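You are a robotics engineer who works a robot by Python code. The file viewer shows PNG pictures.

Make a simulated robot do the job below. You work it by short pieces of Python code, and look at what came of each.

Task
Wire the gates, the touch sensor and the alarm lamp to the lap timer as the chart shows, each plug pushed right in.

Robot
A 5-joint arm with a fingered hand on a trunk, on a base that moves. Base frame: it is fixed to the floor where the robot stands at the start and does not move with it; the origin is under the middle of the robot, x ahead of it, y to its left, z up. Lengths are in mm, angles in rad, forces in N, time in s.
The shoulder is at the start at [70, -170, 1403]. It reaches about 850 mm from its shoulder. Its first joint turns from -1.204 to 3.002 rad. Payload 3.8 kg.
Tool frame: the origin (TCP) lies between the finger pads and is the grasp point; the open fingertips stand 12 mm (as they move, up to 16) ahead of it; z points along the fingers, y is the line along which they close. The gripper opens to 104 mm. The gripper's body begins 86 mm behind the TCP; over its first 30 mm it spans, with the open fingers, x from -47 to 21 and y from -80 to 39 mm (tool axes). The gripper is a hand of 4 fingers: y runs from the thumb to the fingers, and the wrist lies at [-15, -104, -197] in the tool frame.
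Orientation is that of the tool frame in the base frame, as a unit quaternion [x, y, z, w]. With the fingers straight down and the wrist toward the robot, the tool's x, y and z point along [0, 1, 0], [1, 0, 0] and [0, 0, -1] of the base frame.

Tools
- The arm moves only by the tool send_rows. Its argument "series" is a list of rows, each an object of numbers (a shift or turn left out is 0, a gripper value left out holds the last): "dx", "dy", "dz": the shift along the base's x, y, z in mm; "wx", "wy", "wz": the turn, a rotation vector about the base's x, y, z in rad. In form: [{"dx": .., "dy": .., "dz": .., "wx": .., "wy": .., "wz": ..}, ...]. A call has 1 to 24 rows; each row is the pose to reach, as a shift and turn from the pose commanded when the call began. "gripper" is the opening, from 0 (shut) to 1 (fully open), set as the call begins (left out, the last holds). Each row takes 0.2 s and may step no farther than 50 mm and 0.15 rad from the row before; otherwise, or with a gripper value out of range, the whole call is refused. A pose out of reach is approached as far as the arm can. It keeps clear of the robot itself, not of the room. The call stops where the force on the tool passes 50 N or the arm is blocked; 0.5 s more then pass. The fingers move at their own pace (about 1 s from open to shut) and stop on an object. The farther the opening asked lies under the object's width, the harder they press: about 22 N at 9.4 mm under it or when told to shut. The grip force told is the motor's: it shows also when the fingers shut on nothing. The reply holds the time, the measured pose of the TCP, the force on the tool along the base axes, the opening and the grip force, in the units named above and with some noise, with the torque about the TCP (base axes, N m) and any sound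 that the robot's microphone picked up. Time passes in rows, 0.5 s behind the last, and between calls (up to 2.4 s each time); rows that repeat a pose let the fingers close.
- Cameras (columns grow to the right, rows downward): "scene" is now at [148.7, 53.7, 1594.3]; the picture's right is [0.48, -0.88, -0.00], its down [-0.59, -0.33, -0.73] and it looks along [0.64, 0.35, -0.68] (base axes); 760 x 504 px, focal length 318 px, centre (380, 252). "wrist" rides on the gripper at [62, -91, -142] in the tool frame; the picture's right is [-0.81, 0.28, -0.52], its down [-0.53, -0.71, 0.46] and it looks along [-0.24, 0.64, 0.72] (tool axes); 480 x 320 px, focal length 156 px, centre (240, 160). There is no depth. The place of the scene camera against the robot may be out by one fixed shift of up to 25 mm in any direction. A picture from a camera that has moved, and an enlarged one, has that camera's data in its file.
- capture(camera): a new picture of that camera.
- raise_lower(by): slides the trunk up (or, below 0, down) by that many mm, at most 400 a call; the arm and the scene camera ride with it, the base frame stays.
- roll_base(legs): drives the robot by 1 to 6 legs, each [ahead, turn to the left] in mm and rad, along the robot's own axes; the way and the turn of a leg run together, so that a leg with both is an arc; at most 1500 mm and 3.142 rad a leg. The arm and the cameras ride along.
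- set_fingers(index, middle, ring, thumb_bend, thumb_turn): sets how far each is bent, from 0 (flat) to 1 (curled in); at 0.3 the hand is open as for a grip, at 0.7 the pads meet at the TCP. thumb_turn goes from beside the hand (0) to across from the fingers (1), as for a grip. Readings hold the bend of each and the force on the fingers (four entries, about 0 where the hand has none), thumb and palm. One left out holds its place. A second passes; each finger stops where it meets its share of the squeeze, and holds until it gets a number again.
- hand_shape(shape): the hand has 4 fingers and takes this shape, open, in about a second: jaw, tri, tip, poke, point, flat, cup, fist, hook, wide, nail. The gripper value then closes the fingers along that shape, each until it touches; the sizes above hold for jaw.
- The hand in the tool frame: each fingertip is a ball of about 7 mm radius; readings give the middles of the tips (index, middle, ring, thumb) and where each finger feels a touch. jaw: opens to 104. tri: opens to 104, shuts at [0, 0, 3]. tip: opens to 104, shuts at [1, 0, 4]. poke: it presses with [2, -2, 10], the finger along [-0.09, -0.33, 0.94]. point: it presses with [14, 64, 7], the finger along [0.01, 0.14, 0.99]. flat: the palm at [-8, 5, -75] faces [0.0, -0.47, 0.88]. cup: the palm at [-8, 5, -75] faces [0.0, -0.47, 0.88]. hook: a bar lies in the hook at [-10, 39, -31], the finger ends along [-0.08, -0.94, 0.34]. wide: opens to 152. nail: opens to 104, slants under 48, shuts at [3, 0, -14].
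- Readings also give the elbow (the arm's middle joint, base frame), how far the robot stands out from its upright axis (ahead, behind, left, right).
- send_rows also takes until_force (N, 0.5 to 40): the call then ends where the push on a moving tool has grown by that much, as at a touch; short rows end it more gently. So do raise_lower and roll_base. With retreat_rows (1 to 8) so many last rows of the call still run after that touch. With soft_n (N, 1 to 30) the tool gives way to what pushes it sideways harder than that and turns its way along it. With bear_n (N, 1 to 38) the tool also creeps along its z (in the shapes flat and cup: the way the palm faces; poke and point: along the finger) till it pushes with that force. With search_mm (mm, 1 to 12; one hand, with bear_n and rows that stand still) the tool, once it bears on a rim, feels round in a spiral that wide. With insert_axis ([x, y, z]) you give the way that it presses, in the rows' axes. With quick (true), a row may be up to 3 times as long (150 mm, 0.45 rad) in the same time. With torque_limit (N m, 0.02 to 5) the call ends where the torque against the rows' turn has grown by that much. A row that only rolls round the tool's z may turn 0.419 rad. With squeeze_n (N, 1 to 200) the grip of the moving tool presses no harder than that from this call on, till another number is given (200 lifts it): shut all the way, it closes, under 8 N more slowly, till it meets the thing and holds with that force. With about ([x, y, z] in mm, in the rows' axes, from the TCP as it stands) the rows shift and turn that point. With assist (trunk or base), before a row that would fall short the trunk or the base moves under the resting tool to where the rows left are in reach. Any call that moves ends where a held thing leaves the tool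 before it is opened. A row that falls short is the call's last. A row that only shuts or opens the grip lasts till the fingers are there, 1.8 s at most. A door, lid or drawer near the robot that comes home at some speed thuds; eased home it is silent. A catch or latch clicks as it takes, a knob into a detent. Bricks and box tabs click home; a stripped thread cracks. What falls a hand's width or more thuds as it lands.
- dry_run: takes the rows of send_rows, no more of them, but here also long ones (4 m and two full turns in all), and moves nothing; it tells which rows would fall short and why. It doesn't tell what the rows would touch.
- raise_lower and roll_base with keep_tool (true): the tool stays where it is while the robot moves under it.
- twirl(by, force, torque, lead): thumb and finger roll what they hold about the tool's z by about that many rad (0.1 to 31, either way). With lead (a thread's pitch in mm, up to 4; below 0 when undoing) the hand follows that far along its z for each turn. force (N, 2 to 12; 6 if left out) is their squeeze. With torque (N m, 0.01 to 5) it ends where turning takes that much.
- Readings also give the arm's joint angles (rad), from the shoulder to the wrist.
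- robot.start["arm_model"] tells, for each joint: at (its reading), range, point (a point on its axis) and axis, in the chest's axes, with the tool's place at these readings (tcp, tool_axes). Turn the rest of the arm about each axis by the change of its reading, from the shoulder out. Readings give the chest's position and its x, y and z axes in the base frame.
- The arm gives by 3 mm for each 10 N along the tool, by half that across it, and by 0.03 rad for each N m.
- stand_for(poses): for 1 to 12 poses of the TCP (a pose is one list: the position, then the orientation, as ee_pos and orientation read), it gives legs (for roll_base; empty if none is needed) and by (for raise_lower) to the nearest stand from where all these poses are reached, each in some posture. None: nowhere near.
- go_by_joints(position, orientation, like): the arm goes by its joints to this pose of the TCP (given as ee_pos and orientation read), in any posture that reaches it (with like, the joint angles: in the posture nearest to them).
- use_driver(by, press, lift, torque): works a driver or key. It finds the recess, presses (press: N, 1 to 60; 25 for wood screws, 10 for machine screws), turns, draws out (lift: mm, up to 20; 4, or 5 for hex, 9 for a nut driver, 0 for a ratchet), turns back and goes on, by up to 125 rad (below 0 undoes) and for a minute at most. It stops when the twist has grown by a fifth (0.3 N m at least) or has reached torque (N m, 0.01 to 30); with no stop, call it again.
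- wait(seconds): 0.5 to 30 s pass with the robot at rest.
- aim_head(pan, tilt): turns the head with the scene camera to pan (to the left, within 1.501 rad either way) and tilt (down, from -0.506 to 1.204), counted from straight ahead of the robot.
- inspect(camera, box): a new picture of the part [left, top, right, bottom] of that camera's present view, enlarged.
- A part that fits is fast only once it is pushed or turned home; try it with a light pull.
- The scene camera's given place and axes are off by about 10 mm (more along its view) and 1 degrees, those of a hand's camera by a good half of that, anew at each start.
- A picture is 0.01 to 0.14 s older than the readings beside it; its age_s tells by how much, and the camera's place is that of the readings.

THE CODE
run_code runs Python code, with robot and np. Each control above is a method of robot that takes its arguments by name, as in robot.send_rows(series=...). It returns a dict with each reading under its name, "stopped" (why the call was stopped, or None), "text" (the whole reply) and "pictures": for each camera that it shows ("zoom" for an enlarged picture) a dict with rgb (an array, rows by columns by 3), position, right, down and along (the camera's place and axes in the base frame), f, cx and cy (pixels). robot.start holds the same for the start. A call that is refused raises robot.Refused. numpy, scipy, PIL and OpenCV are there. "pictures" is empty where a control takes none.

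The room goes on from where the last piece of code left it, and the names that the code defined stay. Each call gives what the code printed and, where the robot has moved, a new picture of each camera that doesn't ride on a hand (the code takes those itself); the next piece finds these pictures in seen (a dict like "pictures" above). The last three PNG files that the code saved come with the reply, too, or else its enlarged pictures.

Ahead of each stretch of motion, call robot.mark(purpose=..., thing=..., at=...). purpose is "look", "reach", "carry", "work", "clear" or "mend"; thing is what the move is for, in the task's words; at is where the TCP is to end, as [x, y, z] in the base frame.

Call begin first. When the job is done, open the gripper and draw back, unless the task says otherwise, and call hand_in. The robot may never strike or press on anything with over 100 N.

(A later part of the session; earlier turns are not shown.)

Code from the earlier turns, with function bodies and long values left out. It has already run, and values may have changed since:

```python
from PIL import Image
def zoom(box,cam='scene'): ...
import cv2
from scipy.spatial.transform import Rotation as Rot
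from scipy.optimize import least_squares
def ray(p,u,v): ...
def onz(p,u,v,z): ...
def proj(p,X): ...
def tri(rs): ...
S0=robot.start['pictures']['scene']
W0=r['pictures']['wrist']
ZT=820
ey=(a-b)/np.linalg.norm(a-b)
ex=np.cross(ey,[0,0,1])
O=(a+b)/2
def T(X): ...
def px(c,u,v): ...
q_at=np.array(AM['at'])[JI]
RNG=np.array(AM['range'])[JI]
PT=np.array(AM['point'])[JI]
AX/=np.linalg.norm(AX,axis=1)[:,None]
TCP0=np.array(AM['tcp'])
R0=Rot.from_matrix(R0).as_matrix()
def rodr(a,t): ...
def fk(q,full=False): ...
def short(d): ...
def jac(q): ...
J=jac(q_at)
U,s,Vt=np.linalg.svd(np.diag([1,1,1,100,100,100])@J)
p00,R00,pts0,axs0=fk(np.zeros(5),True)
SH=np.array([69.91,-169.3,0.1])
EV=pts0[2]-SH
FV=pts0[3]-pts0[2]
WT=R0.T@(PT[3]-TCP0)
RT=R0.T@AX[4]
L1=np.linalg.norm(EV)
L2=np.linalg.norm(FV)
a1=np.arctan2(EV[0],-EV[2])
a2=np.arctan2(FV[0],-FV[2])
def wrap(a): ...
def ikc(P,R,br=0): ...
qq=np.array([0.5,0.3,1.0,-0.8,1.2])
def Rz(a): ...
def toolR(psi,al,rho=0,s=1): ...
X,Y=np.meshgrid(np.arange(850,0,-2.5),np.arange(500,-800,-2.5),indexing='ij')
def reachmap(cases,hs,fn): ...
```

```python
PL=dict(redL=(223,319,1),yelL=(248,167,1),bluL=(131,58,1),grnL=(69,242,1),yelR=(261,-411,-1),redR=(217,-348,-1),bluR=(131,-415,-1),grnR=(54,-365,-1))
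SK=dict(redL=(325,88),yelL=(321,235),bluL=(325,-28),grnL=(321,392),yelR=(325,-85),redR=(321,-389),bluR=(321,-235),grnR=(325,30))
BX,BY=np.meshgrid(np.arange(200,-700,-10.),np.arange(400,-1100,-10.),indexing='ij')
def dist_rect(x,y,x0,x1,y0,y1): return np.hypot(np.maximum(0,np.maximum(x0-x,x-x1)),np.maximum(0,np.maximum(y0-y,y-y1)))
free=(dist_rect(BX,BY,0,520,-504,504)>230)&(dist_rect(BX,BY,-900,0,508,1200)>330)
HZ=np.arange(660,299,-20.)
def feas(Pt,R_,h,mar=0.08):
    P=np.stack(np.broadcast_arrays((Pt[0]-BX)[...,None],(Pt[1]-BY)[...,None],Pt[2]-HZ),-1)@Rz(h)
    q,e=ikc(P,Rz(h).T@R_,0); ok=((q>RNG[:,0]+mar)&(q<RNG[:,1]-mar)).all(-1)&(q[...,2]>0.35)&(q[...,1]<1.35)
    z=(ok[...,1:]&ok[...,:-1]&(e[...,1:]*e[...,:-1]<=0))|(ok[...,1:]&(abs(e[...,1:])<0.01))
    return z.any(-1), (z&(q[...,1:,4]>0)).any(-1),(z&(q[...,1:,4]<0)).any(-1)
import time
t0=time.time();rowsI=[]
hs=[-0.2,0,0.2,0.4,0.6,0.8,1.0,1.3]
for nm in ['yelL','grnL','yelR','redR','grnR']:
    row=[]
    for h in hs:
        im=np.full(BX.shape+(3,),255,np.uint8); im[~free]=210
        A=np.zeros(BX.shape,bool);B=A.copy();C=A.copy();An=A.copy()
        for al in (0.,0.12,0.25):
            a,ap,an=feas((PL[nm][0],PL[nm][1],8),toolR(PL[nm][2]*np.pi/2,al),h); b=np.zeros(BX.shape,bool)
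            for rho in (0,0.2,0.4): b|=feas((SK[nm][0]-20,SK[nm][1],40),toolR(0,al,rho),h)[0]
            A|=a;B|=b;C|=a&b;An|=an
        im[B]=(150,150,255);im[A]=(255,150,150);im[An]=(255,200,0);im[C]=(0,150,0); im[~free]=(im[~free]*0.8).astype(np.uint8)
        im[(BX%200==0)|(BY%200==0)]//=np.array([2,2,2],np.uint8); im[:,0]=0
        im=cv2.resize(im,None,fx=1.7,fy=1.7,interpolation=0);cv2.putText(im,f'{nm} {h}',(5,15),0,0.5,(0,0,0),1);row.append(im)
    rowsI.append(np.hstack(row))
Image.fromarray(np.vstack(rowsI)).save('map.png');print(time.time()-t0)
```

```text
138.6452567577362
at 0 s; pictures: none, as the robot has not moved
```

View /workdir/runs/start0/map.png

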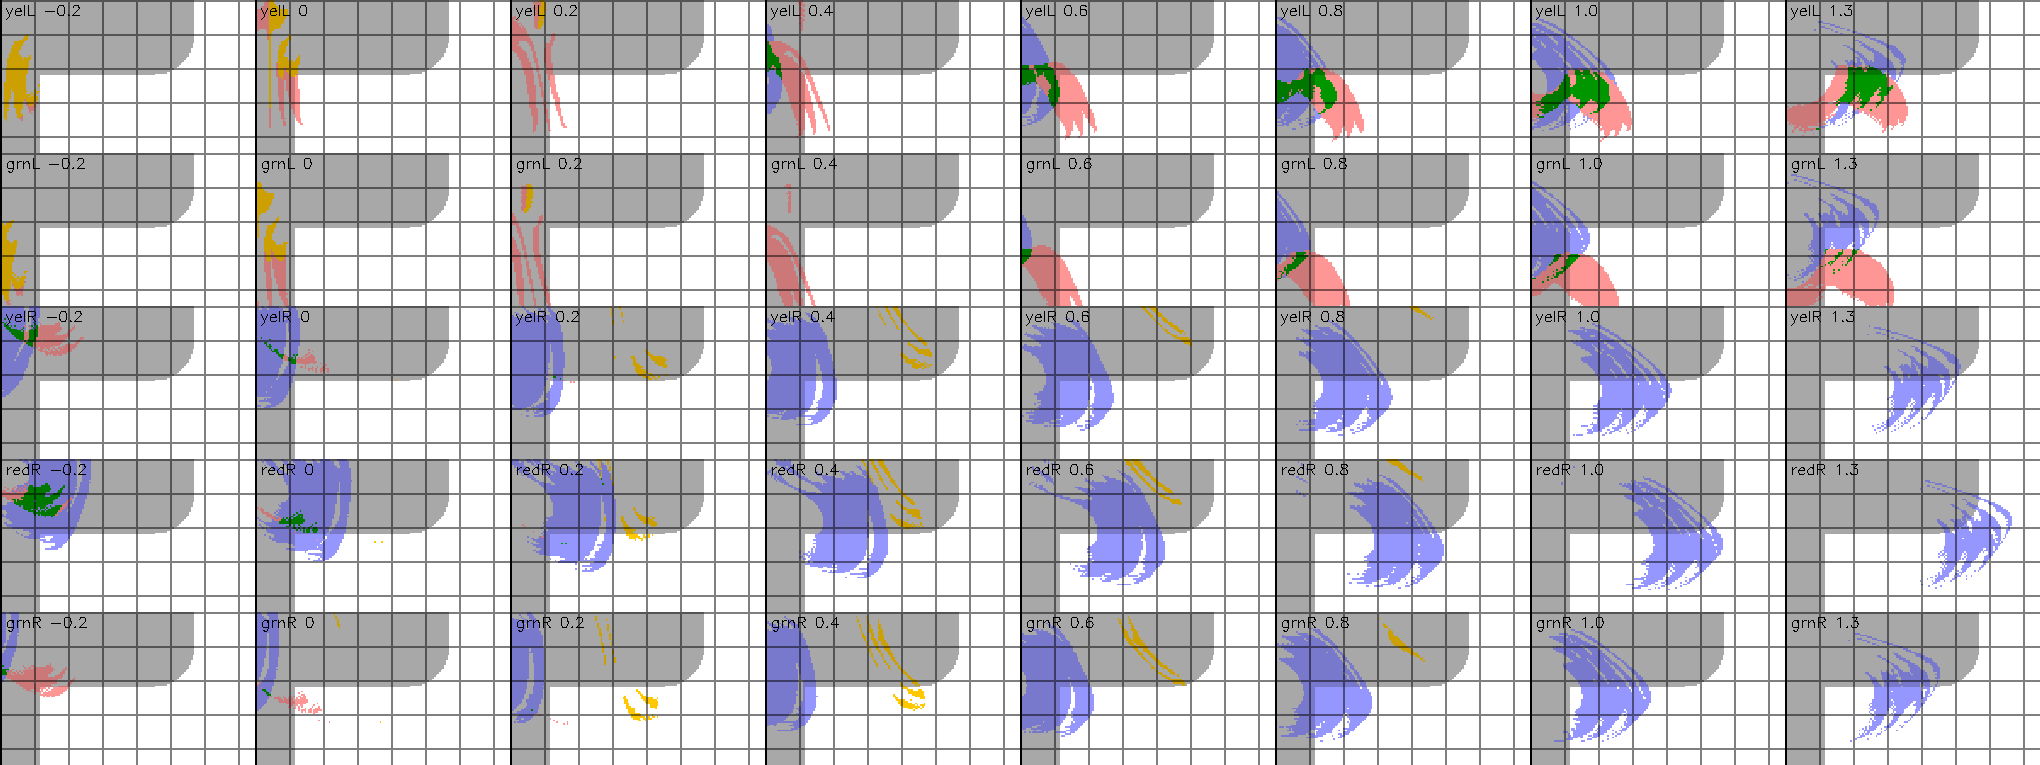

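```python
def onx(p,u,v,xT):
    o,d=ray(p,u,v); return T(o+d*(xT-(o-O)@ex)/(d@ex))
for n,c,uvs in [('start',(276,260),[(208,219),(440,237),(346,314)]),('touch',(322,262),[(990-760,241),(1228-760,260),(1120-760,337)]),('alarm',(467,272),[(291,769-504),(547,789-504),(395,868-504)]),('finish',(518,277),[(1073-760,761-504),(1330-760,780-504),(1162-760,859-504)])]:
    print(n,[onx(S0,*px(c,*uv),321) for uv in uvs])
def pxt(u,v): return (395+(u-380)/7.2,260+(v-252)/7.2)
print('timer bottom',T(onz(S0,*pxt(109,398),ZT)),T(onz(S0,*pxt(625,441),ZT)))
print([onx(S0,*pxt(*uv),321) for uv in [(98,231),(653,273),(180,348),(304,358),(428,369),(553,379)]])
t0=time.time();rowsI=[]
hs=[-0.9,-0.6,-0.3,0,0.3,0.6,0.9,1.2]
HZ=np.arange(660,299,-30.)
for nm in ['yelR','redR','bluR','grnR']:
    row=[]
    for h in hs:
        im=np.full(BX.shape+(3,),255,np.uint8); im[~free]=210
        A=np.zeros(BX.shape,bool);B=A.copy();C=A.copy()
        for al in (0.7,0.8):
            a,ap,an=feas((PL[nm][0],PL[nm][1],8),toolR(PL[nm][2]*np.pi/2,al,0,-1),h); b=np.zeros(BX.shape,bool)
            for rho in (-0.3,-0.15,0,0.15,0.3): b|=feas((SK[nm][0]-20,SK[nm][1],40),toolR(0,al,rho,-1),h)[0]
            A|=a;B|=b;C|=a&b
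        im[B]=(150,150,255);im[A]=(255,150,150);im[C]=(0,150,0); im[~free]=(im[~free]*0.8).astype(np.uint8)
        im[(BX%200==0)|(BY%200==0)]//=np.array([2,2,2],np.uint8); im[:,0]=0
        im=cv2.resize(im,None,fx=1.7,fy=1.7,interpolation=0);cv2.putText(im,f'{nm} {h}',(5,15),0,0.5,(0,0,0),1);row.append(im)
    rowsI.append(np.hstack(row))
Image.fromarray(np.vstack(rowsI)).save('map2.png');print(time.time()-t0)
```

```text
start [array([321.   , 424.485,  71.966]), array([321.   , 357.81 ,  72.185]), array([321.   , 392.828,  37.918])]
touch [array([321.   , 267.269,  71.656]), array([321.   , 200.646,  71.671]), array([321.   , 235.271,  37.36 ])]
alarm [array([ 321.   , -201.081,   71.615]), array([ 321.   , -267.27 ,   71.794]), array([ 321.   , -234.555,   36.643])]
finish [array([ 321.   , -357.53 ,   71.415]), array([ 321.   , -422.075,   71.993]), array([ 321.   , -390.055,   36.823])]
timer bottom [321.15  115.989   0.   ] [ 321.494 -117.197    0.   ]
[array([321.   , 115.506, 105.171]), array([ 321.   , -117.733,  106.034]), array([321.   ,  82.327,  37.16 ]), array([321.   ,  27.169,  37.3  ]), array([321.   , -27.513,  36.801]), array([321.   , -82.121,  36.994])]
69.77717447280884
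at 0 s; pictures: none, as the robot has not moved
```

View /workdir/runs/start0/map2.png

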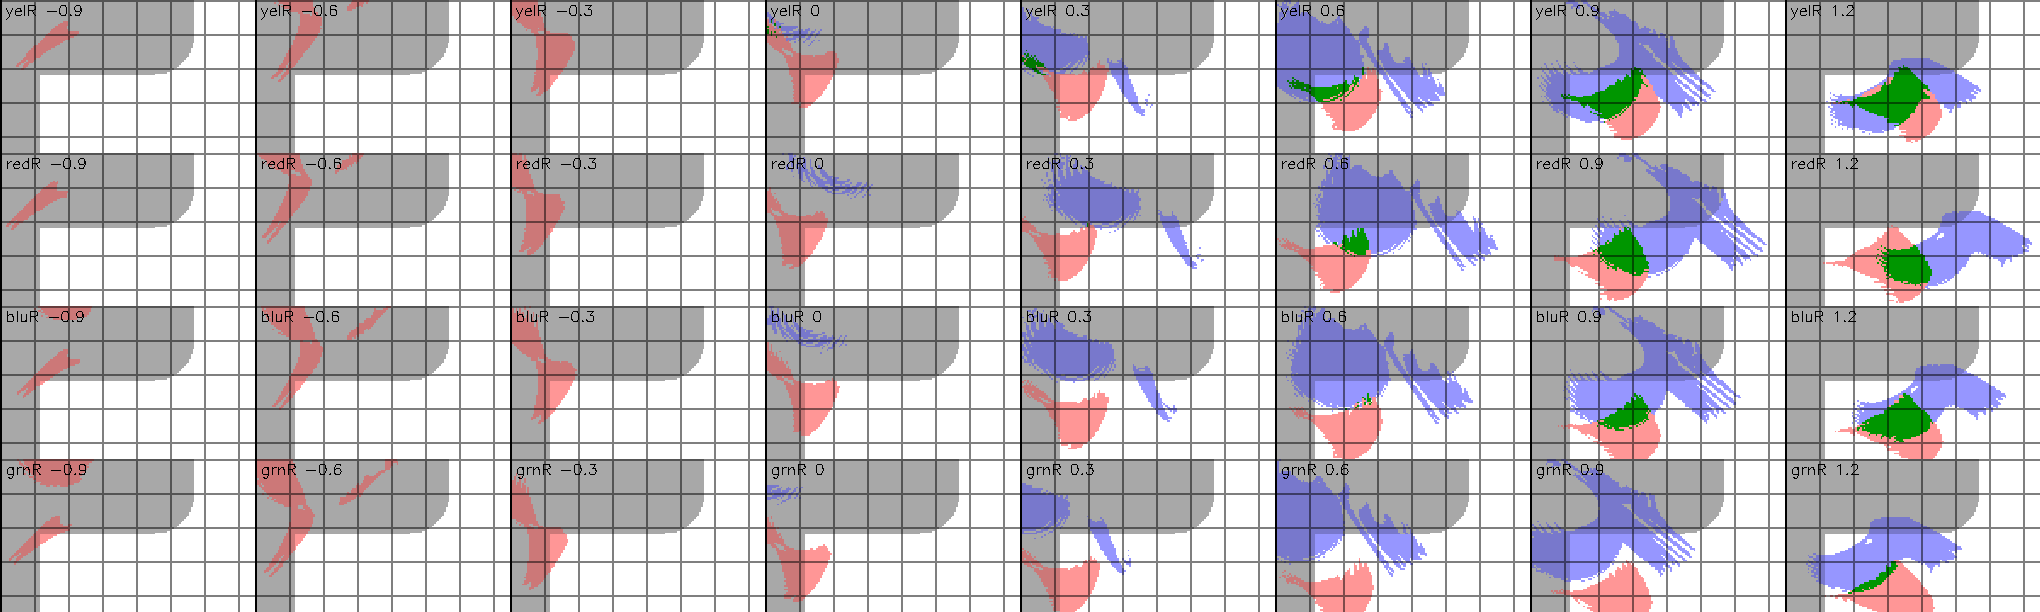

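```python
from scipy.optimize import minimize
SK=dict(redL=(321,82.3),yelL=(321,235),bluL=(321,-27.5),grnL=(321,392),yelR=(321,-82),redR=(321,-390),bluR=(321,-234.5),grnR=(321,27.2))
D4=np.array([[0,0,0],[1,0,0],[0,1,0],[0,0,1.]])
def evalp(Pt,R_,b,hz):
    P=(np.array(Pt)+D4-[b[0],b[1],hz])@Rz(b[2]); q,e=ikc(P,Rz(b[2]).T@R_,0)
    return q[0],e[0],e[1:]-e[0]
LO=np.array([-1.0,-0.05,0.6,-1.8,-2.8]);HI=np.array([2.5,1.25,2.3,1.8,2.8])
def hinge(x): return np.maximum(x,0)
def res_plug(nm,b,z1,z2,al,rho):
    s=PL[nm][2]; al0=0.3 if s>0 else 0.76
    out=[]
    for Pt,R_,hz,gs in [((PL[nm][0],PL[nm][1],9),toolR(s*np.pi/2,al,0,s),z1,np.array([.005,.005,.005])),((SK[nm][0]-25,SK[nm][1],37),toolR(0,al,rho,s),z2,np.array([.001,.003,.003]))]:
        q,e,g=evalp(Pt,R_,b,hz)
        if np.isnan(e): 
            w=np.linalg.norm((np.array(Pt)-[b[0],b[1],hz])@Rz(b[2])+Rz(b[2]).T@R_@WT-SH); out+=[np.full(14,5+w/50)]; continue
        out+=[[e/0.004],g/gs,hinge(LO-q)/0.05,hinge(q-HI)/0.05]
    out+=[[rho/0.2,(al-al0)/0.04,(z1-z2)/150,hinge(z1-650)/5,hinge(z2-650)/5,hinge(350-z1)/20,hinge(350-z2)/20,hinge(b[0]+370)/20,hinge(b[1]-130)/15]]
    return np.concatenate(out)
rng=np.random.default_rng(0)
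for nm in PL:
    sols=[]
    for k in range(14):
        x0=[-400,SK[nm][1]-rng.uniform(-100,400),rng.uniform(0.7,1.7),rng.uniform(380,640),rng.uniform(380,640),0.3 if PL[nm][2]>0 else 0.76,0]
        s=least_squares(lambda x:res_plug(nm,x[:3],*x[3:]),x0,x_scale=[100,100,.3,100,100,.1,.2],max_nfev=60)
        sols.append((s.cost,s.x))
    sols.sort(key=lambda a:a[0]);last=-1
    for c,x in sols[:8]:
        if c-last>0.05 and c<15:
            s=PL[nm][2]
            print(nm,round(c,2),x,'qp',evalp((PL[nm][0],PL[nm][1],9),toolR(s*np.pi/2,x[5],0,s),x[:3],x[3])[0].round(2),'qi',evalp((SK[nm][0]-25,SK[nm][1],37),toolR(0,x[5],x[6],s),x[:3],x[4])[0].round(2),evalp((SK[nm][0]-25,SK[nm][1],37),toolR(0,x[5],x[6],s),x[:3],x[4])[2]*1000); last=c
```

```text
redL 0.87 [-367.998  130.304    0.928  533.294  571.998    0.305    0.038] qp [ 0.    0.42  1.55 -0.97  1.16] qi [ 0.11  0.62  1.2  -1.61  2.44] [ 0.628  2.43  -1.774]
redL 13.84 [-342.665  -29.787    2.066  597.176  629.72     0.325    0.878] qp [-0.89  0.89  1.2  -0.62  2.8 ] qi [-1.05  0.64  0.71  0.3  -1.87] [-2.125 -0.726  2.143]
Traceback (most recent call last):
  File "code11", line 24, in <module>
    s=least_squares(lambda x:res_plug(nm,x[:3],*x[3:]),x0,x_scale=[100,100,.3,100,100,.1,.2],max_nfev=60)
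ValueError: array must not contain infs or NaNs
at 0 s; pictures: none, as the robot has not moved
```

```python
_rp=res_plug
def res_plug2(*a): return np.nan_to_num(_rp(*a),nan=20.)
for nm in PL:
    sols=[]
    for k in range(16):
        x0=[-400,SK[nm][1]-rng.uniform(-100,400),rng.uniform(0.7,1.7),rng.uniform(380,640),rng.uniform(380,640),0.3 if PL[nm][2]>0 else 0.76,0]
        s=least_squares(lambda x:res_plug2(nm,x[:3],*x[3:]),x0,x_scale=[100,100,.3,100,100,.1,.2],max_nfev=80)
        sols.append((s.cost,s.x))
    sols.sort(key=lambda a:a[0]);last=-1
    for c,x in sols[:10]:
        if c-last>0.1 and c<25:
            s=PL[nm][2]
            print(nm,round(c,2),x.round(2),'qp',evalp((PL[nm][0],PL[nm][1],9),toolR(s*np.pi/2,x[5],0,s),x[:3],x[3])[0].round(2),'qi',evalp((SK[nm][0]-25,SK[nm][1],37),toolR(0,x[5],x[6],s),x[:3],x[4])[0].round(2),(evalp((SK[nm][0]-25,SK[nm][1],37),toolR(0,x[5],x[6],s),x[:3],x[4])[2]*1000).round(1)); last=c
```

```text
redL 0.87 [-368.    130.3     0.93  533.3   572.      0.31    0.04] qp [ 0.    0.42  1.55 -0.97  1.16] qi [ 0.11  0.62  1.2  -1.61  2.44] [ 0.6  2.4 -1.8]
redL 13.84 [-342.67  -29.86    2.07  597.25  629.71    0.33    0.88] qp [-0.89  0.89  1.2  -0.62  2.8 ] qi [-1.05  0.64  0.71  0.3  -1.87] [-2.1 -0.7  2.1]
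yelL 0.84 [-364.06  130.36    1.13  572.96  558.14    0.3     0.06] qp [-0.6   0.89  1.48 -0.52  1.89] qi [ 0.24  0.59  1.1  -1.72  2.55] [ 0.6  2.6 -1.5]
bluL 0.88 [-367.97   77.18    0.78  560.12  569.1     0.3     0.1 ] qp [-0.53  0.62  1.82 -0.7   1.37] qi [ 0.14  0.6   1.23 -1.54  2.33] [ 0.7  2.3 -1.6]
grnL 2.63 [-410.73  130.67    1.09  429.9   423.51    0.3     0.35] qp [-0.72  1.03  2.31 -1.26  2.03] qi [ 0.71  0.52  0.99 -1.8   2.44] [ 1.   2.6 -0.3]
yelR 1.46 [-366.43 -442.2     1.52  612.6   543.43    0.76   -0.02] qp [-0.32  0.72  0.97 -1.29  1.26] qi [-0.23  0.88  1.23 -0.41  0.16] [-1.4 -1.2 -0.5]
redR 2.35 [-365.17 -711.25    1.78  458.95  554.13    0.75   -0.26] qp [ 0.22  0.84  0.93 -1.8   1.03] qi [-0.77  1.13  1.27 -0.46  0.7 ] [-0.9 -2.3  0.5]
bluR 1.12 [-365.62 -673.41    1.76  570.52  510.42    0.76   -0.03] qp [-0.11  0.65  1.18 -1.8   1.31] qi [-0.42  1.08  1.18 -0.44  0.56] [-1.1 -1.9 -0.3]
grnR 1.19 [-365.64 -396.26    1.75  591.16  520.33    0.76   -0.05] qp [-0.75  0.52  1.68 -1.76  1.67] qi [-0.44  1.07  1.18 -0.44  0.53] [-1.1 -1.9 -0.3]
grnR 4.86 [-519.91 -144.77    0.62  347.38  357.45    0.75   -0.56] qp [-0.22  0.98  2.1  -1.8   0.63] qi [ 1.07  0.17  0.6  -1.06 -1.51] [ 0.1  1.7 -0.1]
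at 0 s; pictures: none, as the robot has not moved
```

```python
RTab=np.stack([ex,ey,[0,0,1.]],1)   # table -> base
def B(x): return O+RTab@np.array(x,float)
def zoom_at(cam,u,v,k=6):
    Wd,Hd=(760,504) if cam=='scene' else (480,320)
    w,h=Wd/k,Hd/k
    l=min(max(u-w/2,0),Wd-w);t=min(max(v-h/2,0),Hd-h)
    r=robot.inspect(camera=cam,box=[float(l),float(t),float(l+w),float(t+h)]); z=r['pictures']['zoom']; return z
def darkblob(z,uv,rad=30,ret=False):
    g=z['rgb'].astype(float).max(2); u0,v0=int(round(uv[0])),int(round(uv[1]))
    l,t=max(u0-rad,0),max(v0-rad,0); sub=cv2.GaussianBlur(g,(0,0),0.8)[t:v0+rad,l:u0+rad]
    bg=np.median(sub); 
    dog=cv2.GaussianBlur(sub,(0,0),2.0)-cv2.GaussianBlur(sub,(0,0),7)
    iy,ix=np.unravel_index(dog.argmin(),dog.shape); mn=sub[iy,ix]
    m=(sub<(mn+bg)/2).astype(np.uint8); n,lab=cv2.connectedComponents(m); mm=lab==lab[iy,ix]
    ys,xs=np.nonzero(mm); c=np.array([xs.mean()+l+.5,ys.mean()+t+.5])
    return c,(xs.max()-xs.min()+1,ys.max()-ys.min()+1,mn,bg)
def crop(z,uv,r=40,s=3,marks=()):
    im=cv2.getRectSubPix(np.ascontiguousarray(z['rgb']),(2*r,2*r),(float(uv[0]-.5),float(uv[1]-.5)))
    im=cv2.resize(im,None,fx=s,fy=s,interpolation=cv2.INTER_CUBIC)
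    for m in marks:
        c=(np.array(m)-uv+r)*s; cv2.drawMarker(im,(int(c[0]),int(c[1])),(255,0,255),cv2.MARKER_CROSS,7,1)
    return im
SOCK={k:np.array([v[0],v[1],37.]) for k,v in SK.items()}
OBS=[]  # (view id, cam, landmark, picture dict without rgb, uv)
def nop(z): return {k:v for k,v in z.items() if k!='rgb'}
ims=[]
for k,X_ in SOCK.items():
    uv=proj(S0,B(X_)); z=zoom_at('scene',*uv); c,info=darkblob(z,proj(z,B(X_)),16)
    print(k,c,info,onx(z,*c,321),z['position']); OBS.append(('s0','scene',k,nop(z),c)); ims.append(crop(z,c,marks=[c]))
Image.fromarray(np.vstack([np.hstack(ims[:4]),np.hstack(ims[4:])])).save('a.png')
Z0={}
for k,v in PL.items():
    X_=B([v[0],v[1],8]); z=zoom_at('scene',*proj(S0,X_)); Z0[k]=z
Z0['w']=zoom_at('wrist',140,40)
Image.fromarray(Z0['w']['rgb']).resize((960,640)).save('b.png')
```

```text
redL [380.458 251.875] (np.int64(7), np.int64(4), np.float64(43.06936798951186), np.float64(88.03113606032161)) [321.     82.004  36.97 ] [ 148.7   53.7 1594.3]
yelL [379.55 251.54] (np.int64(13), np.int64(9), np.float64(40.97881370004313), np.float64(162.50791334554344)) [321.    235.21   37.342] [ 148.7   53.7 1594.3]
bluL [380.325 252.056] (np.int64(11), np.int64(8), np.float64(45.84260447692533), np.float64(89.05784289193556)) [321.    -27.634  36.986] [ 148.7   53.7 1594.3]
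grnL [378.426 251.352] (np.int64(7), np.int64(5), np.float64(35.81582843015307), np.float64(93.41924437125428)) [321.    392.722  37.553] [ 148.7   53.7 1594.3]
yelR [380.618 252.359] (np.int64(13), np.int64(9), np.float64(45.51522360606607), np.float64(89.0164896932765)) [321.    -82.348  36.937] [ 148.7   53.7 1594.3]
redR [380.167 252.5  ] (np.int64(8), np.int64(5), np.float64(45.23638102579953), np.float64(139.67802719135886)) [ 321.    -390.319   36.487] [ 148.7   53.7 1594.3]
bluR [380.081 252.419] (np.int64(12), np.int64(8), np.float64(46.98006062348749), np.float64(115.46727287348556)) [ 321.    -234.551   36.694] [ 148.7   53.7 1594.3]
grnR [379.727 251.909] (np.int64(7), np.int64(4), np.float64(43.94609338563385), np.float64(89.1636232751398)) [321.     27.291  36.979] [ 148.7   53.7 1594.3]
at 0 s; pictures: a.png, b.png
```

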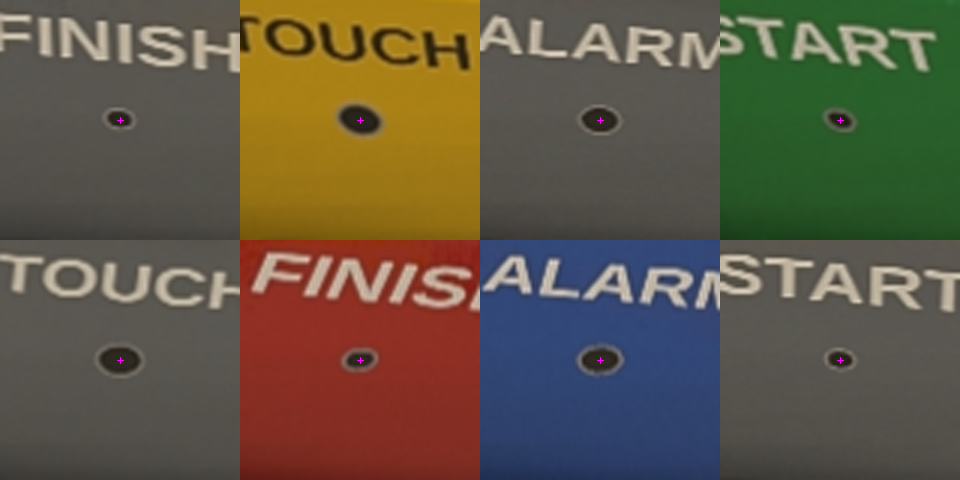

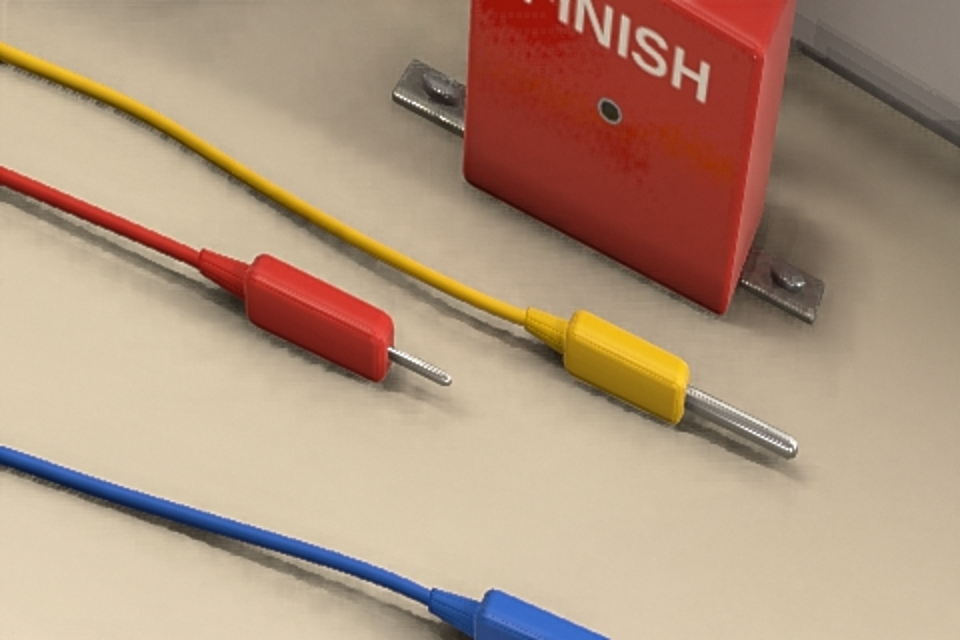

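```python
z=Z0['w']; c,info=darkblob(z,(305,55),16); print(c,info); OBS.append(('w0','wrist','redR',nop(z),c))
ST={'s0':robot.start,'w0':robot.start}
robot.mark(purpose='look',thing='floor to the right of the table, before driving',at=[454,-418,1028])
r=robot.aim_head(pan=-1.15,tilt=0.8); print(r['text'])
S1=robot.capture(camera='scene')['pictures']['scene']; print(nop(S1)); r1=r
uv=proj(S1,r['ee_pos']); print(uv)
z=zoom_at('scene',uv[0],uv[1]-25,3.5); Image.fromarray(z['rgb']).save('a.png'); Zh=z
```

```text
[304.992  55.568] (np.int64(8), np.int64(9), np.float64(50.771612353293925), np.float64(147.31919181057253))
t: 2.1
ee_pos: [454.0, -417.8, 1027.7]
orientation: [0.707, 0.707, 0.0, 0.001]
wrist_force: [-1.3, 0.0, -0.5]
wrist_torque: [0.02, -0.01, 0.03]
width: 103.5
grip_force: 0.1
shape: jaw
bend: [0.3, 0.3, 0.3, 0.3, 0.97]
finger forces: [0.1, 0.0, 0.1, 0.0, 0.0, 0.0]
fingertips: [[5.6, 57.8, 3.7], [-11.1, 59.3, 4.0], [-27.5, 59.3, -0.9], [-0.4, -59.6, 2.2]]
joint angles: [-0.925, 1.988, 0.0, 1.859, 0.0, -0.288, 1.988]
elbow: [197.4, -478.5, 1462.6]
trunk travel left (down, up): [-856.0, 84.0]
robot x, y, heading: [-1.4, 2.1, -0.001]
stands out: [530.0, 272.0, 309.0, 552.0]
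chest position: [-1.3, -0.5, 1402.7]
chest axes: [[1.0, 0.0, 0.0], [0.0, 1.0, 0.0003], [0.0, -0.0003, 1.0]]
head pan, tilt: [-1.148, 0.799]
{'position': array([  94.5,  -99.5, 1588.3]), 'right': array([-0.912, -0.409, -0.   ]), 'down': array([-0.294,  0.655, -0.697]), 'along': array([ 0.285, -0.635, -0.718]), 'f': 317.8, 'cx': 380.0, 'cy': 252.0, 'age_s': 0.019}
[291.203 286.358]
at 2 s; pictures: scene, a.png
```

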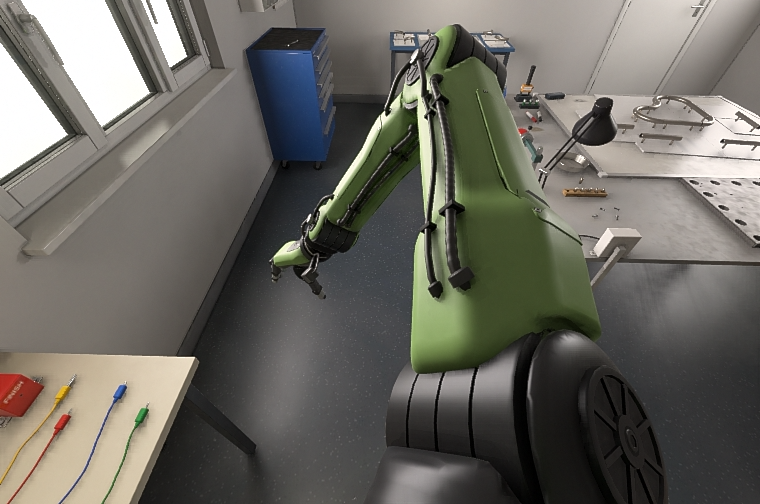

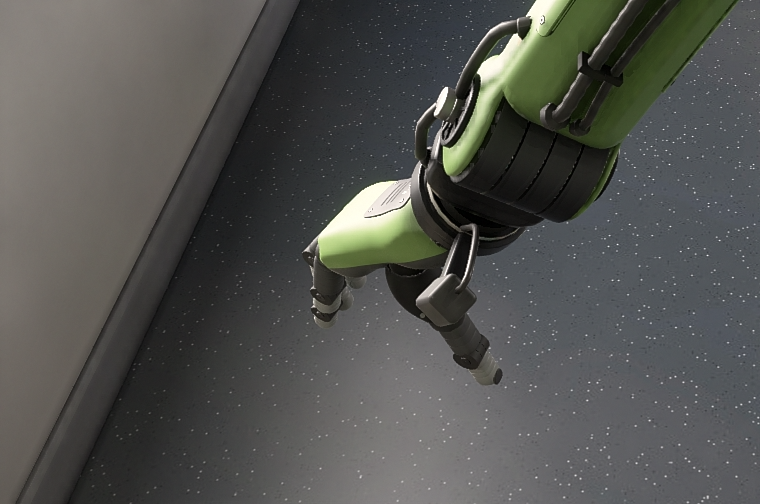

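```python
for zz in (750,850,950):
    print(zz,[T(onz(S1,*uv,zz)) [:2] for uv in [(585,260),(760,263),(600,177),(508,95),(720,95)]])
print('cab',T(onz(S1,285,168,0)),T(onz(S1,325,168,0)),'wall',T(onz(S1,195,356,0)),T(onz(S1,280,165,0)),'leg',T(onz(S1,250,452,0)),'corner',T(onz(S1,198,357,ZT)))
print('sill',T(onz(S1,35,255,950)),T(onz(S1,235,70,950)))
def pose(r): return np.array(r['ee_pos'],float),Rot.from_quat(r['orientation']).as_matrix()
p,R=pose(r1); tips=p+np.array(r1['fingertips'])@R.T
z=zoom_at('scene',*proj(S1,p),6); im=z['rgb'].copy(); Zt1=z
im=cv2.resize(im,None,fx=2,fy=2,interpolation=cv2.INTER_CUBIC)
for t_ in tips:
    uv=proj(z,t_)*2; cv2.circle(im,(int(uv[0]),int(uv[1])),int(2*7*z['f']/((t_-z['position'])@z['along'])),(255,0,255),1)
Image.fromarray(im).save('a.png')
z=zoom_at('scene',660,200,2.5); Image.fromarray(z['rgb']).save('b.png')
z=zoom_at('scene',60,410,5); Image.fromarray(z['rgb']).save('c.png'); Z1=z
```

```text
750 [array([-1185.859,  -954.78 ]), array([-1801.702,  -960.095]), array([-1481.631, -1502.892]), array([-1302.925, -2544.414]), array([-2798.736, -2592.305])]
850 [array([-1101.156,  -859.715]), array([-1643.536,  -864.396]), array([-1361.646, -1342.444]), array([-1204.258, -2259.723]), array([-2521.635, -2301.901])]
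950 [array([-1016.454,  -764.65 ]), array([-1485.37 ,  -768.697]), array([-1241.661, -1181.995]), array([-1105.591, -1975.032]), array([-2244.534, -2011.498])]
cab [  499.098 -2766.165  -820.   ] [  124.546 -2778.201  -820.   ] wall [ 526.814 -901.446 -820.   ] [  559.325 -2817.599  -820.   ] leg [  97.031 -476.051 -820.   ] corner [   0.36  -515.131    0.   ]
sill [ 500.397 -734.676  130.   ] [  509.293 -2345.419   130.   ]
at 2 s; pictures: a.png, b.png, c.png
```

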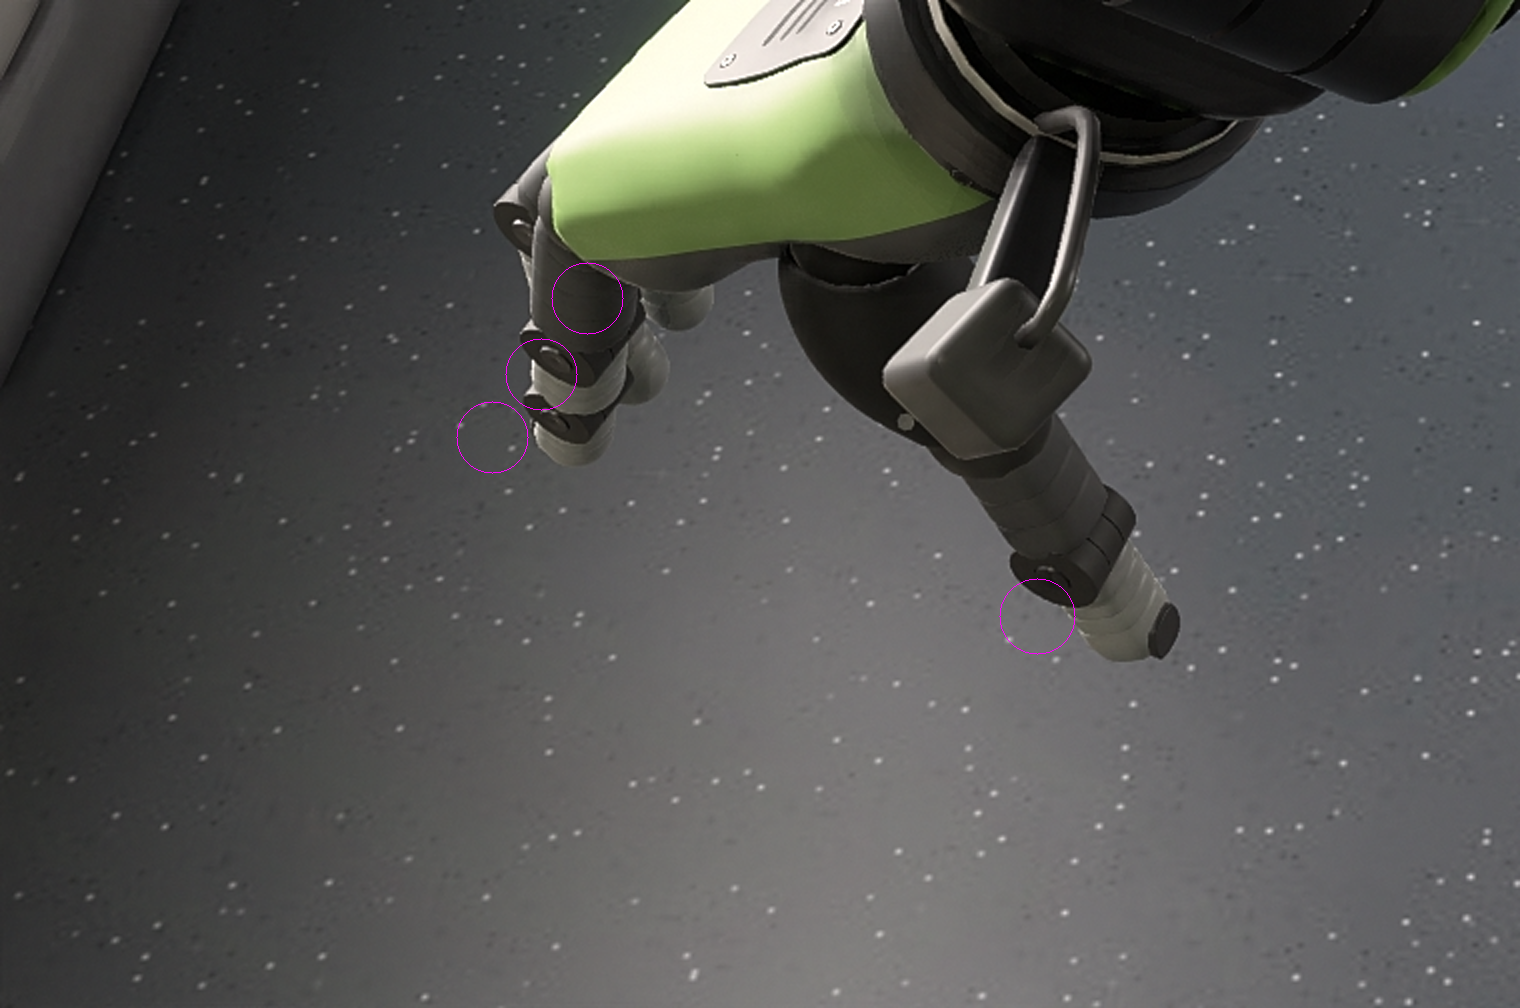

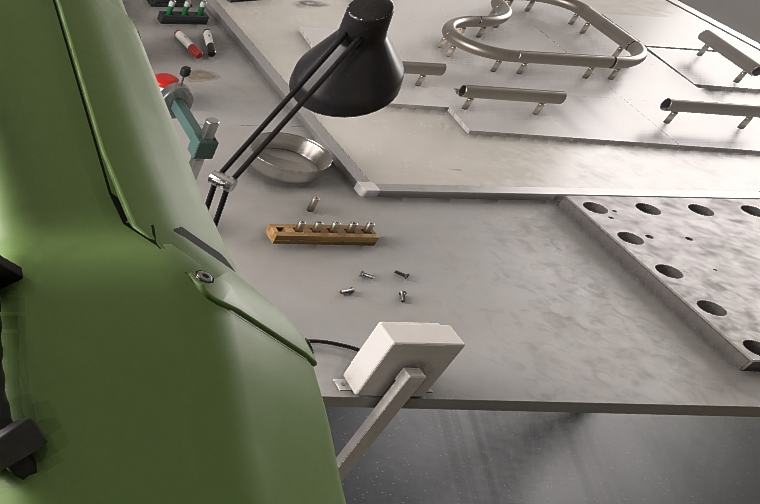

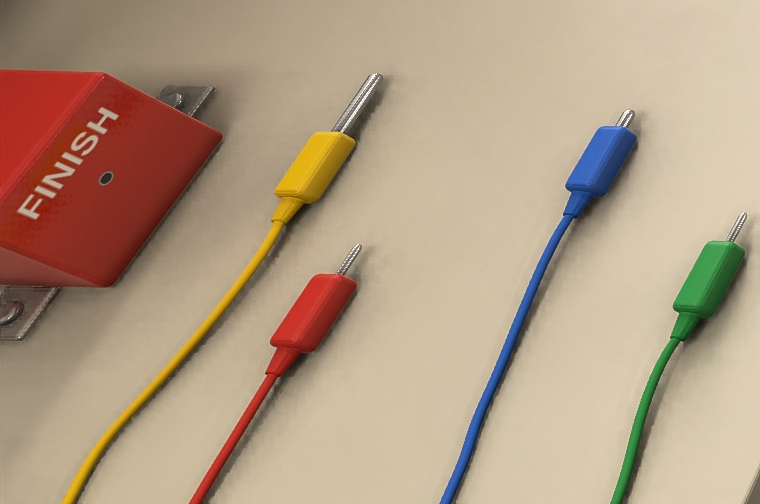

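```python
for zz in (100,200,300): print('base corner',zz,onz(W0,48,268,zz),onz(W0,5,250,zz),onz(W0,50,318,zz))
HC=[((-15,-104,-197),(-15,-60,-138),45),((-5,-52,-125),(10,26,-64),16),((-25,-52,-125),(-32,24,-66),16),((-15,-52,-125),(-12,28,-62),16),
    ((10,26,-64),(8,33,-22),9),((8,33,-22),(1,15,4),8),((-12,28,-62),(-12,8,-24),9),((-32,24,-66),(-28,8,-26),9),((0,-30,-95),(0,-35,-45),18),((0,-35,-45),(0,-15,3),10),((62,-91,-142),(62,-91,-143),25)]
HA=np.array([c[0] for c in HC],float);HB=np.array([c[1] for c in HC],float);HR=np.array([c[2] for c in HC],float)
def headcam(Pc):
    pan=np.clip(np.arctan2(Pc[1],Pc[0]-51)+0.2,-1.5,1.5); return np.array([51+110*np.cos(pan),110*np.sin(pan),188])
tt=np.linspace(0,1,7)[:,None,None]
def vis(Pt,R_,b,hz,tgt):
    Pc=(np.array(Pt)-[b[0],b[1],hz])@Rz(b[2]); Rc=Rz(b[2]).T@R_; tg=(np.array(tgt)-[b[0],b[1],hz])@Rz(b[2])
    q,e=ikc(Pc,Rc); _,_,pts,_=fk(q,True); C=headcam(tg)
    A=np.vstack([Pc+HA@Rc.T,pts[1],pts[2]]);Bq=np.vstack([Pc+HB@Rc.T,pts[2],pts[3]]);r_=np.r_[HR,70,52]
    S=A*(1-tt)+Bq*tt-tg; d=(C-tg)/np.linalg.norm(C-tg); al=np.maximum(S@d,0)
    return (np.linalg.norm(S-al[...,None]*d,axis=-1)-r_).min(0)
def res_vis(nm,b,z1,z2,al,rho):
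    s=PL[nm][2]
    v=vis((SK[nm][0]-45,SK[nm][1],37),toolR(0,al,rho,s),b,z2,(SK[nm][0]-8,SK[nm][1],37))
    return np.nan_to_num(np.r_[hinge(8-v[:-2])/8,hinge(25-v[-2:])/25],nan=5)
def resall(nm,x): return np.r_[res_plug2(nm,x[:3],*x[3:]),res_vis(nm,x[:3],*x[3:]),hinge(-540-x[1])/15]
BEST={}
for nm in PL:
    sols=[]
    for k in range(10):
        x0=[-400,np.clip(SK[nm][1]-rng.uniform(-100,300),-500,130),rng.uniform(0.6,1.6),rng.uniform(380,640),rng.uniform(380,640),0.3 if PL[nm][2]>0 else 0.76,0]
        s=least_squares(lambda x:resall(nm,x),x0,x_scale=[100,100,.3,100,100,.1,.2],max_nfev=50)
        sols.append((s.cost,s.x))
    sols.sort(key=lambda a:a[0]);last=-1;BEST[nm]=sols[0][1]
    for c,x in sols[:8]:
        if c-last>0.3 and c<15:
            s=PL[nm][2]; ei=evalp((SK[nm][0]-25,SK[nm][1],37),toolR(0,x[5],x[6],s),x[:3],x[4])
            print(nm,round(c,2),x.round(2),'qi',ei[0].round(2),(ei[2]*1000).round(1),vis((SK[nm][0]-45,SK[nm][1],37),toolR(0,x[5],x[6],s),x[:3],x[4],(SK[nm][0]-8,SK[nm][1],37)).round(0)); last=c
```

```text
base corner 100 [ 246.055 -110.238  100.   ] [256.29   49.511 100.   ] [ 122.566 -235.389  100.   ]
base corner 200 [ 257.224 -133.209  200.   ] [266.501  11.591 200.   ] [ 145.29  -246.647  200.   ]
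base corner 300 [ 268.392 -156.179  300.   ] [276.711 -26.329 300.   ] [ 168.015 -257.906  300.   ]
redL 5.74 [-361.43  123.05    1.06  554.67  607.29    0.32   -0.05] qi [ 0.04  0.64  1.06 -1.54  2.56] [ 0.7  2.2 -2.2] [  5. -10.  14.   1.  22.  26.  27.  41.   5.  23.  83.  20. -19.]
redL 6.05 [-357.32    7.76    1.26  521.04  608.17    0.34   -0.08] qi [ 0.14  0.63  0.9  -1.6   2.66] [ 1.   2.5 -2.3] [ 26.  -9.  19.   3.  12.  24.  23.  36.  20.  25.  97.  16. -18.]
redL 6.51 [-367.7   -22.59    1.24  491.76  546.65    0.3    -0.1 ] qi [ 0.21  0.67  1.03 -1.8   2.56] [ 1.1  2.9 -1.8] [ 32. -10.  12.  -2.   9.  22.  16.  28.  24.  24. 107.  31. -22.]
redL 6.96 [-398.4     4.94    1.06  451.24  500.69    0.31    0.06] qi [ 0.31  0.65  1.18 -1.81  2.44] [ 1.   2.9 -1.2] [ 11.  -5.   2.  -8.  21.  24.  20.  32.  10.  20.  97.  59. -26.]
redL 7.3 [-373.49 -121.24    1.28  368.35  516.16    0.3     0.03] qi [ 0.4   0.64  0.96 -1.81  2.56] [ 1.3  3.1 -1.3] [ 32.  -7.  10.  -4.  10.  21.  15.  26.  23.  24. 109.  32. -28.]
yelL 6.43 [-363.98   72.7     1.23  552.58  542.33    0.31    0.03] qi [ 0.31  0.62  1.02 -1.78  2.58] [ 0.9  2.8 -1.4] [ 25.  -7.  11.  -4.  12.  23.  19.  30.  19.  24. 103.  44. -31.]
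bluL 5.71 [-471.9  -133.76    0.74  381.67  348.78    0.28    0.47] qi [ 0.89  0.43  1.   -1.81  2.14] [1.2 2.1 0.1] [ 12.  24.   5.  13.  33.  23.  18.  27.   2.   6. 106.  86. -14.]
bluL 6.4 [-369.8   -52.81    1.05  463.83  535.      0.3    -0.02] qi [ 0.15  0.65  1.24 -1.8   2.48] [ 0.7  2.8 -1.6] [ 11.  -9.   7.  -4.  19.  24.  22.  35.  10.  22.  94.  43. -23.]
bluL 6.9 [-389.34 -145.54    1.24  489.79  522.16    0.31   -0.08] qi [ 0.28  0.7   1.   -1.81  2.52] [ 1.5  3.1 -1.7] [ 32.  -7.   9.  -4.  10.  21.  15.  25.  23.  23. 109.  33. -24.]
grnL 8.02 [-446.53  133.52    0.8   466.78  346.79    0.27    0.63] qi [ 1.02  0.28  0.8  -1.69  2.3 ] [0.6 1.8 0.1] [ 10.  19.  -2.   7.  31.  23.  17.  27.   4.   9. 105.  74.  -8.]
grnL 10.43 [-367.88  -34.27    1.37  400.86  377.93    0.31    0.4 ] qi [ 0.89  0.6   0.78 -1.8   2.6 ] [ 1.6  3.5 -0. ] [ 32.  -2.   3.  -8.  13.  20.  12.  21.  22.  22. 112.  28. -35.]
yelR 2.44 [-361.26 -294.47    1.26  561.9   636.78    0.78   -0.03] qi [-0.13  0.62  1.02 -0.1  -0.25] [-1.7 -0.6  0.2] [  7.  31.   1.  16.  48.  27.  18.   8.  27.  22. 108.  47.  33.]
redR 6.32 [-369.59 -324.17    1.17  466.26  650.08    0.76   -0.31] qi [-0.55  0.81  1.01  0.06 -0.14] [-2.3 -0.7  1.5] [  7.  31.   1.  15.  48.  27.  17.   7.  27.  22. 107.  -0.  34.]
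redR 11.43 [-359.61 -542.59    1.6   520.81  650.58    0.81   -0.54] qi [-0.53  0.8   1.09 -0.47  0.  ] [-1.3 -0.9 -0.6] [-11.  27.  14.  19.  54.  29.  26.  23.  14.  18.  78.  -8. -18.]
bluR 3.86 [-367.94 -319.08    1.22  487.2   646.16    0.77   -0.16] qi [-0.35  0.73  1.07 -0.05 -0.17] [-1.9 -0.9  0.7] [  7.  31.   1.  15.  47.  27.  17.   7.  27.  22. 108.  21.  34.]
grnR 4.58 [-399.54 -255.04    1.37  491.59  606.61    0.79    0.04] qi [-0.03  0.7   0.87 -0.03 -0.13] [-2.  -0.9  0.3] [  2.  26.  -3.  11.  47.  26.  16.   7.  24.  21. 102.  50.  28.]
at 2 s; pictures: none, as the robot has not moved
```

```python
TH=np.arctan2(ex[1],ex[0])
def base_T(r):
    c=np.array(r['chest position'],float); a=np.array(r['chest axes'][0]); t=T(c); return np.array([t[0],t[1],np.arctan2(a[1],a[0])-TH]),t[2]
b0,hz0=base_T(r1);print(b0,hz0)
def arc(b,d,th):
    ch=d*np.sinc(th/2/np.pi); return np.array([b[0]+ch*np.cos(b[2]+th/2),b[1]+ch*np.sin(b[2]+th/2),b[2]+th])
def show(nm,b,y):
    s=PL[nm][2]; ep=evalp((PL[nm][0],PL[nm][1],9),toolR(s*np.pi/2,y[2],0,s),b,y[0]); ei=evalp((SK[nm][0]-25,SK[nm][1],37),toolR(0,y[2],y[3],s),b,y[1])
    print('  ',nm,np.round(y,2),'qp',ep[0].round(2),round(ep[1],3),(ep[2]*1000).round(1),'qi',ei[0].round(2),round(ei[1],3),(ei[2]*1000).round(1),vis((SK[nm][0]-45,SK[nm][1],37),toolR(0,y[2],y[3],s),b,y[1],(SK[nm][0]-8,SK[nm][1],37)).min().round())
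for names in (['bluL','redL','yelL'],['bluL','redL','yelL','grnL']):
  for mode in ('arc','free'):
    sols=[]
    for k in range(5):
        def getb(x): return arc(b0,x[0],x[1]) if mode=='arc' else x[:3]
        def f(x):
            b=getb(x); return np.concatenate([res_plug2(nm,b,*x[3+4*i:7+4*i]) for i,nm in enumerate(names)])
        x0=np.r_[([190,rng.uniform(1.2,1.8),0] if mode=='arc' else [-380,rng.uniform(0,130),rng.uniform(.8,1.4)]),np.concatenate([[rng.uniform(450,620),rng.uniform(450,600),.3,0.1] for _ in names])]
        s=least_squares(f,x0,x_scale=np.r_[[100,.3,1] if mode=='arc' else [100,100,.3],[100,100,.1,.2]*len(names)],max_nfev=60); sols.append((s.cost,s.x))
    c,x=min(sols,key=lambda a:a[0]); b=getb(x); print(mode,c,x[:3],b)
    for i,nm in enumerate(names): show(nm,b,x[3+4*i:7+4*i])
```

```text
[-526.813  -29.882   -0.39 ] 582.7
arc 6.288443988653164 [159.54    1.367 -17.283] [-385.735   12.828    0.978]
   bluL [464.44 554.8    0.29  -0.03] qp [-0.74  1.06  2.13 -1.    1.97] 0.0 [-1.7 -2.1 -0.4] qi [ 0.15  0.67  1.14 -1.66  2.41] -0.0 [ 1.1  2.5 -1.8] -28.0
   redL [356.06 501.95   0.32   0.14] qp [ 0.38  0.38  1.73 -1.5   1.05] 0.0 [-1.7  2.5 -0.7] qi [ 0.31  0.59  1.27 -1.81  2.43] 0.0 [ 0.6  2.8 -1.1] -41.0
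   yelL [650.1  516.6    0.28   0.42] qp [ 0.13  0.42  0.9  -0.47  1.14] -0.0 [-1.3  0.9 -0.7] qi [ 0.59  0.4   0.96 -1.58  2.47] 0.0 [ 0.3  2.2 -0.6] -43.0
free 5.889019315393223 [-368.545  -56.133    1.148] [-368.545  -56.133    1.148]
   bluL [437.51 561.31   0.29  -0.12] qp [-0.84  1.21  2.25 -1.18  2.28] 0.0 [-1.3 -2.5 -0.9] qi [ 0.12  0.67  1.09 -1.75  2.53] -0.0 [ 1.   2.7 -2. ] -24.0
   redL [353.13 526.38   0.32   0.08] qp [ 0.38  0.47  1.69 -1.53  1.2 ] 0.0 [-1.8  2.5 -0.8] qi [ 0.3   0.6   1.15 -1.81  2.55] 0.0 [ 0.6  2.8 -1.3] -29.0
   yelL [591.27 483.22   0.29   0.35] qp [-0.03  0.54  1.26 -0.76  1.4 ] -0.0 [-1.4  0.8 -1.1] qi [ 0.61  0.47  0.98 -1.73  2.56] 0.0 [ 0.4  2.5 -0.6] -35.0
arc 17.364454449410204 [132.985   1.421   0.253] [-410.978    8.636    1.032]
   bluL [483.8  544.52   0.28  -0.08] qp [-0.76  1.08  2.01 -0.91  2.03] 0.0 [-1.6 -2.1 -0.2] qi [ 0.2   0.71  1.01 -1.64  2.38] -0.0 [ 1.8  2.6 -2. ] -29.0
   redL [451.25 488.85   0.31   0.08] qp [ 0.31  0.42  1.45 -1.18  1.13] 0.0 [-1.3  1.9 -0.9] qi [ 0.36  0.65  1.16 -1.8   2.39] 0.0 [ 1.2  2.9 -1.1] -29.0
   yelL [652.31 462.67   0.22   0.34] qp [ 0.21  0.47  0.75 -0.46  1.12] -0.002 [-1.1  1.  -0.8] qi [ 0.72  0.48  0.87 -1.72  2.36] 0.0 [ 1.2  2.5 -0.5] -37.0
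   grnL [335.71 349.63   0.34   0.67] qp [ 0.    0.47  2.34 -1.78  1.28] 0.001 [-3.7  3.5 -1.6] qi [ 0.99  0.35  0.81 -1.64  2.53] 0.0 [0.5 2.1 0.1] -21.0
free 16.46980639245862 [-401.191  -31.392    1.145] [-401.191  -31.392    1.145]
   bluL [467.5  537.1    0.26  -0.17] qp [-0.86  1.21  2.09 -1.04  2.27] 0.001 [-1.2 -2.6 -0.2] qi [ 0.19  0.73  0.98 -1.74  2.42] -0.0 [ 2.   2.9 -2.2] -23.0
   redL [459.22 504.39   0.31   0.03] qp [ 0.28  0.48  1.41 -1.17  1.24] 0.0 [-1.4  1.8 -1. ] qi [ 0.34  0.67  1.08 -1.8   2.47] 0.0 [ 1.3  3.  -1.3] -34.0
   yelL [651.14 465.69   0.28   0.31] qp [ 0.13  0.51  0.79 -0.44  1.3 ] -0.001 [-1.3  0.7 -0.8] qi [ 0.67  0.53  0.89 -1.72  2.47] 0.0 [ 1.2  2.7 -0.6] -46.0
   grnL [334.7  348.44   0.34   0.65] qp [-0.    0.53  2.32 -1.81  1.4 ] 0.001 [-4.   3.3 -1.7] qi [ 1.01  0.41  0.75 -1.63  2.58] 0.0 [0.9 2.5 0.1] -28.0
at 2 s; pictures: none, as the robot has not moved
```

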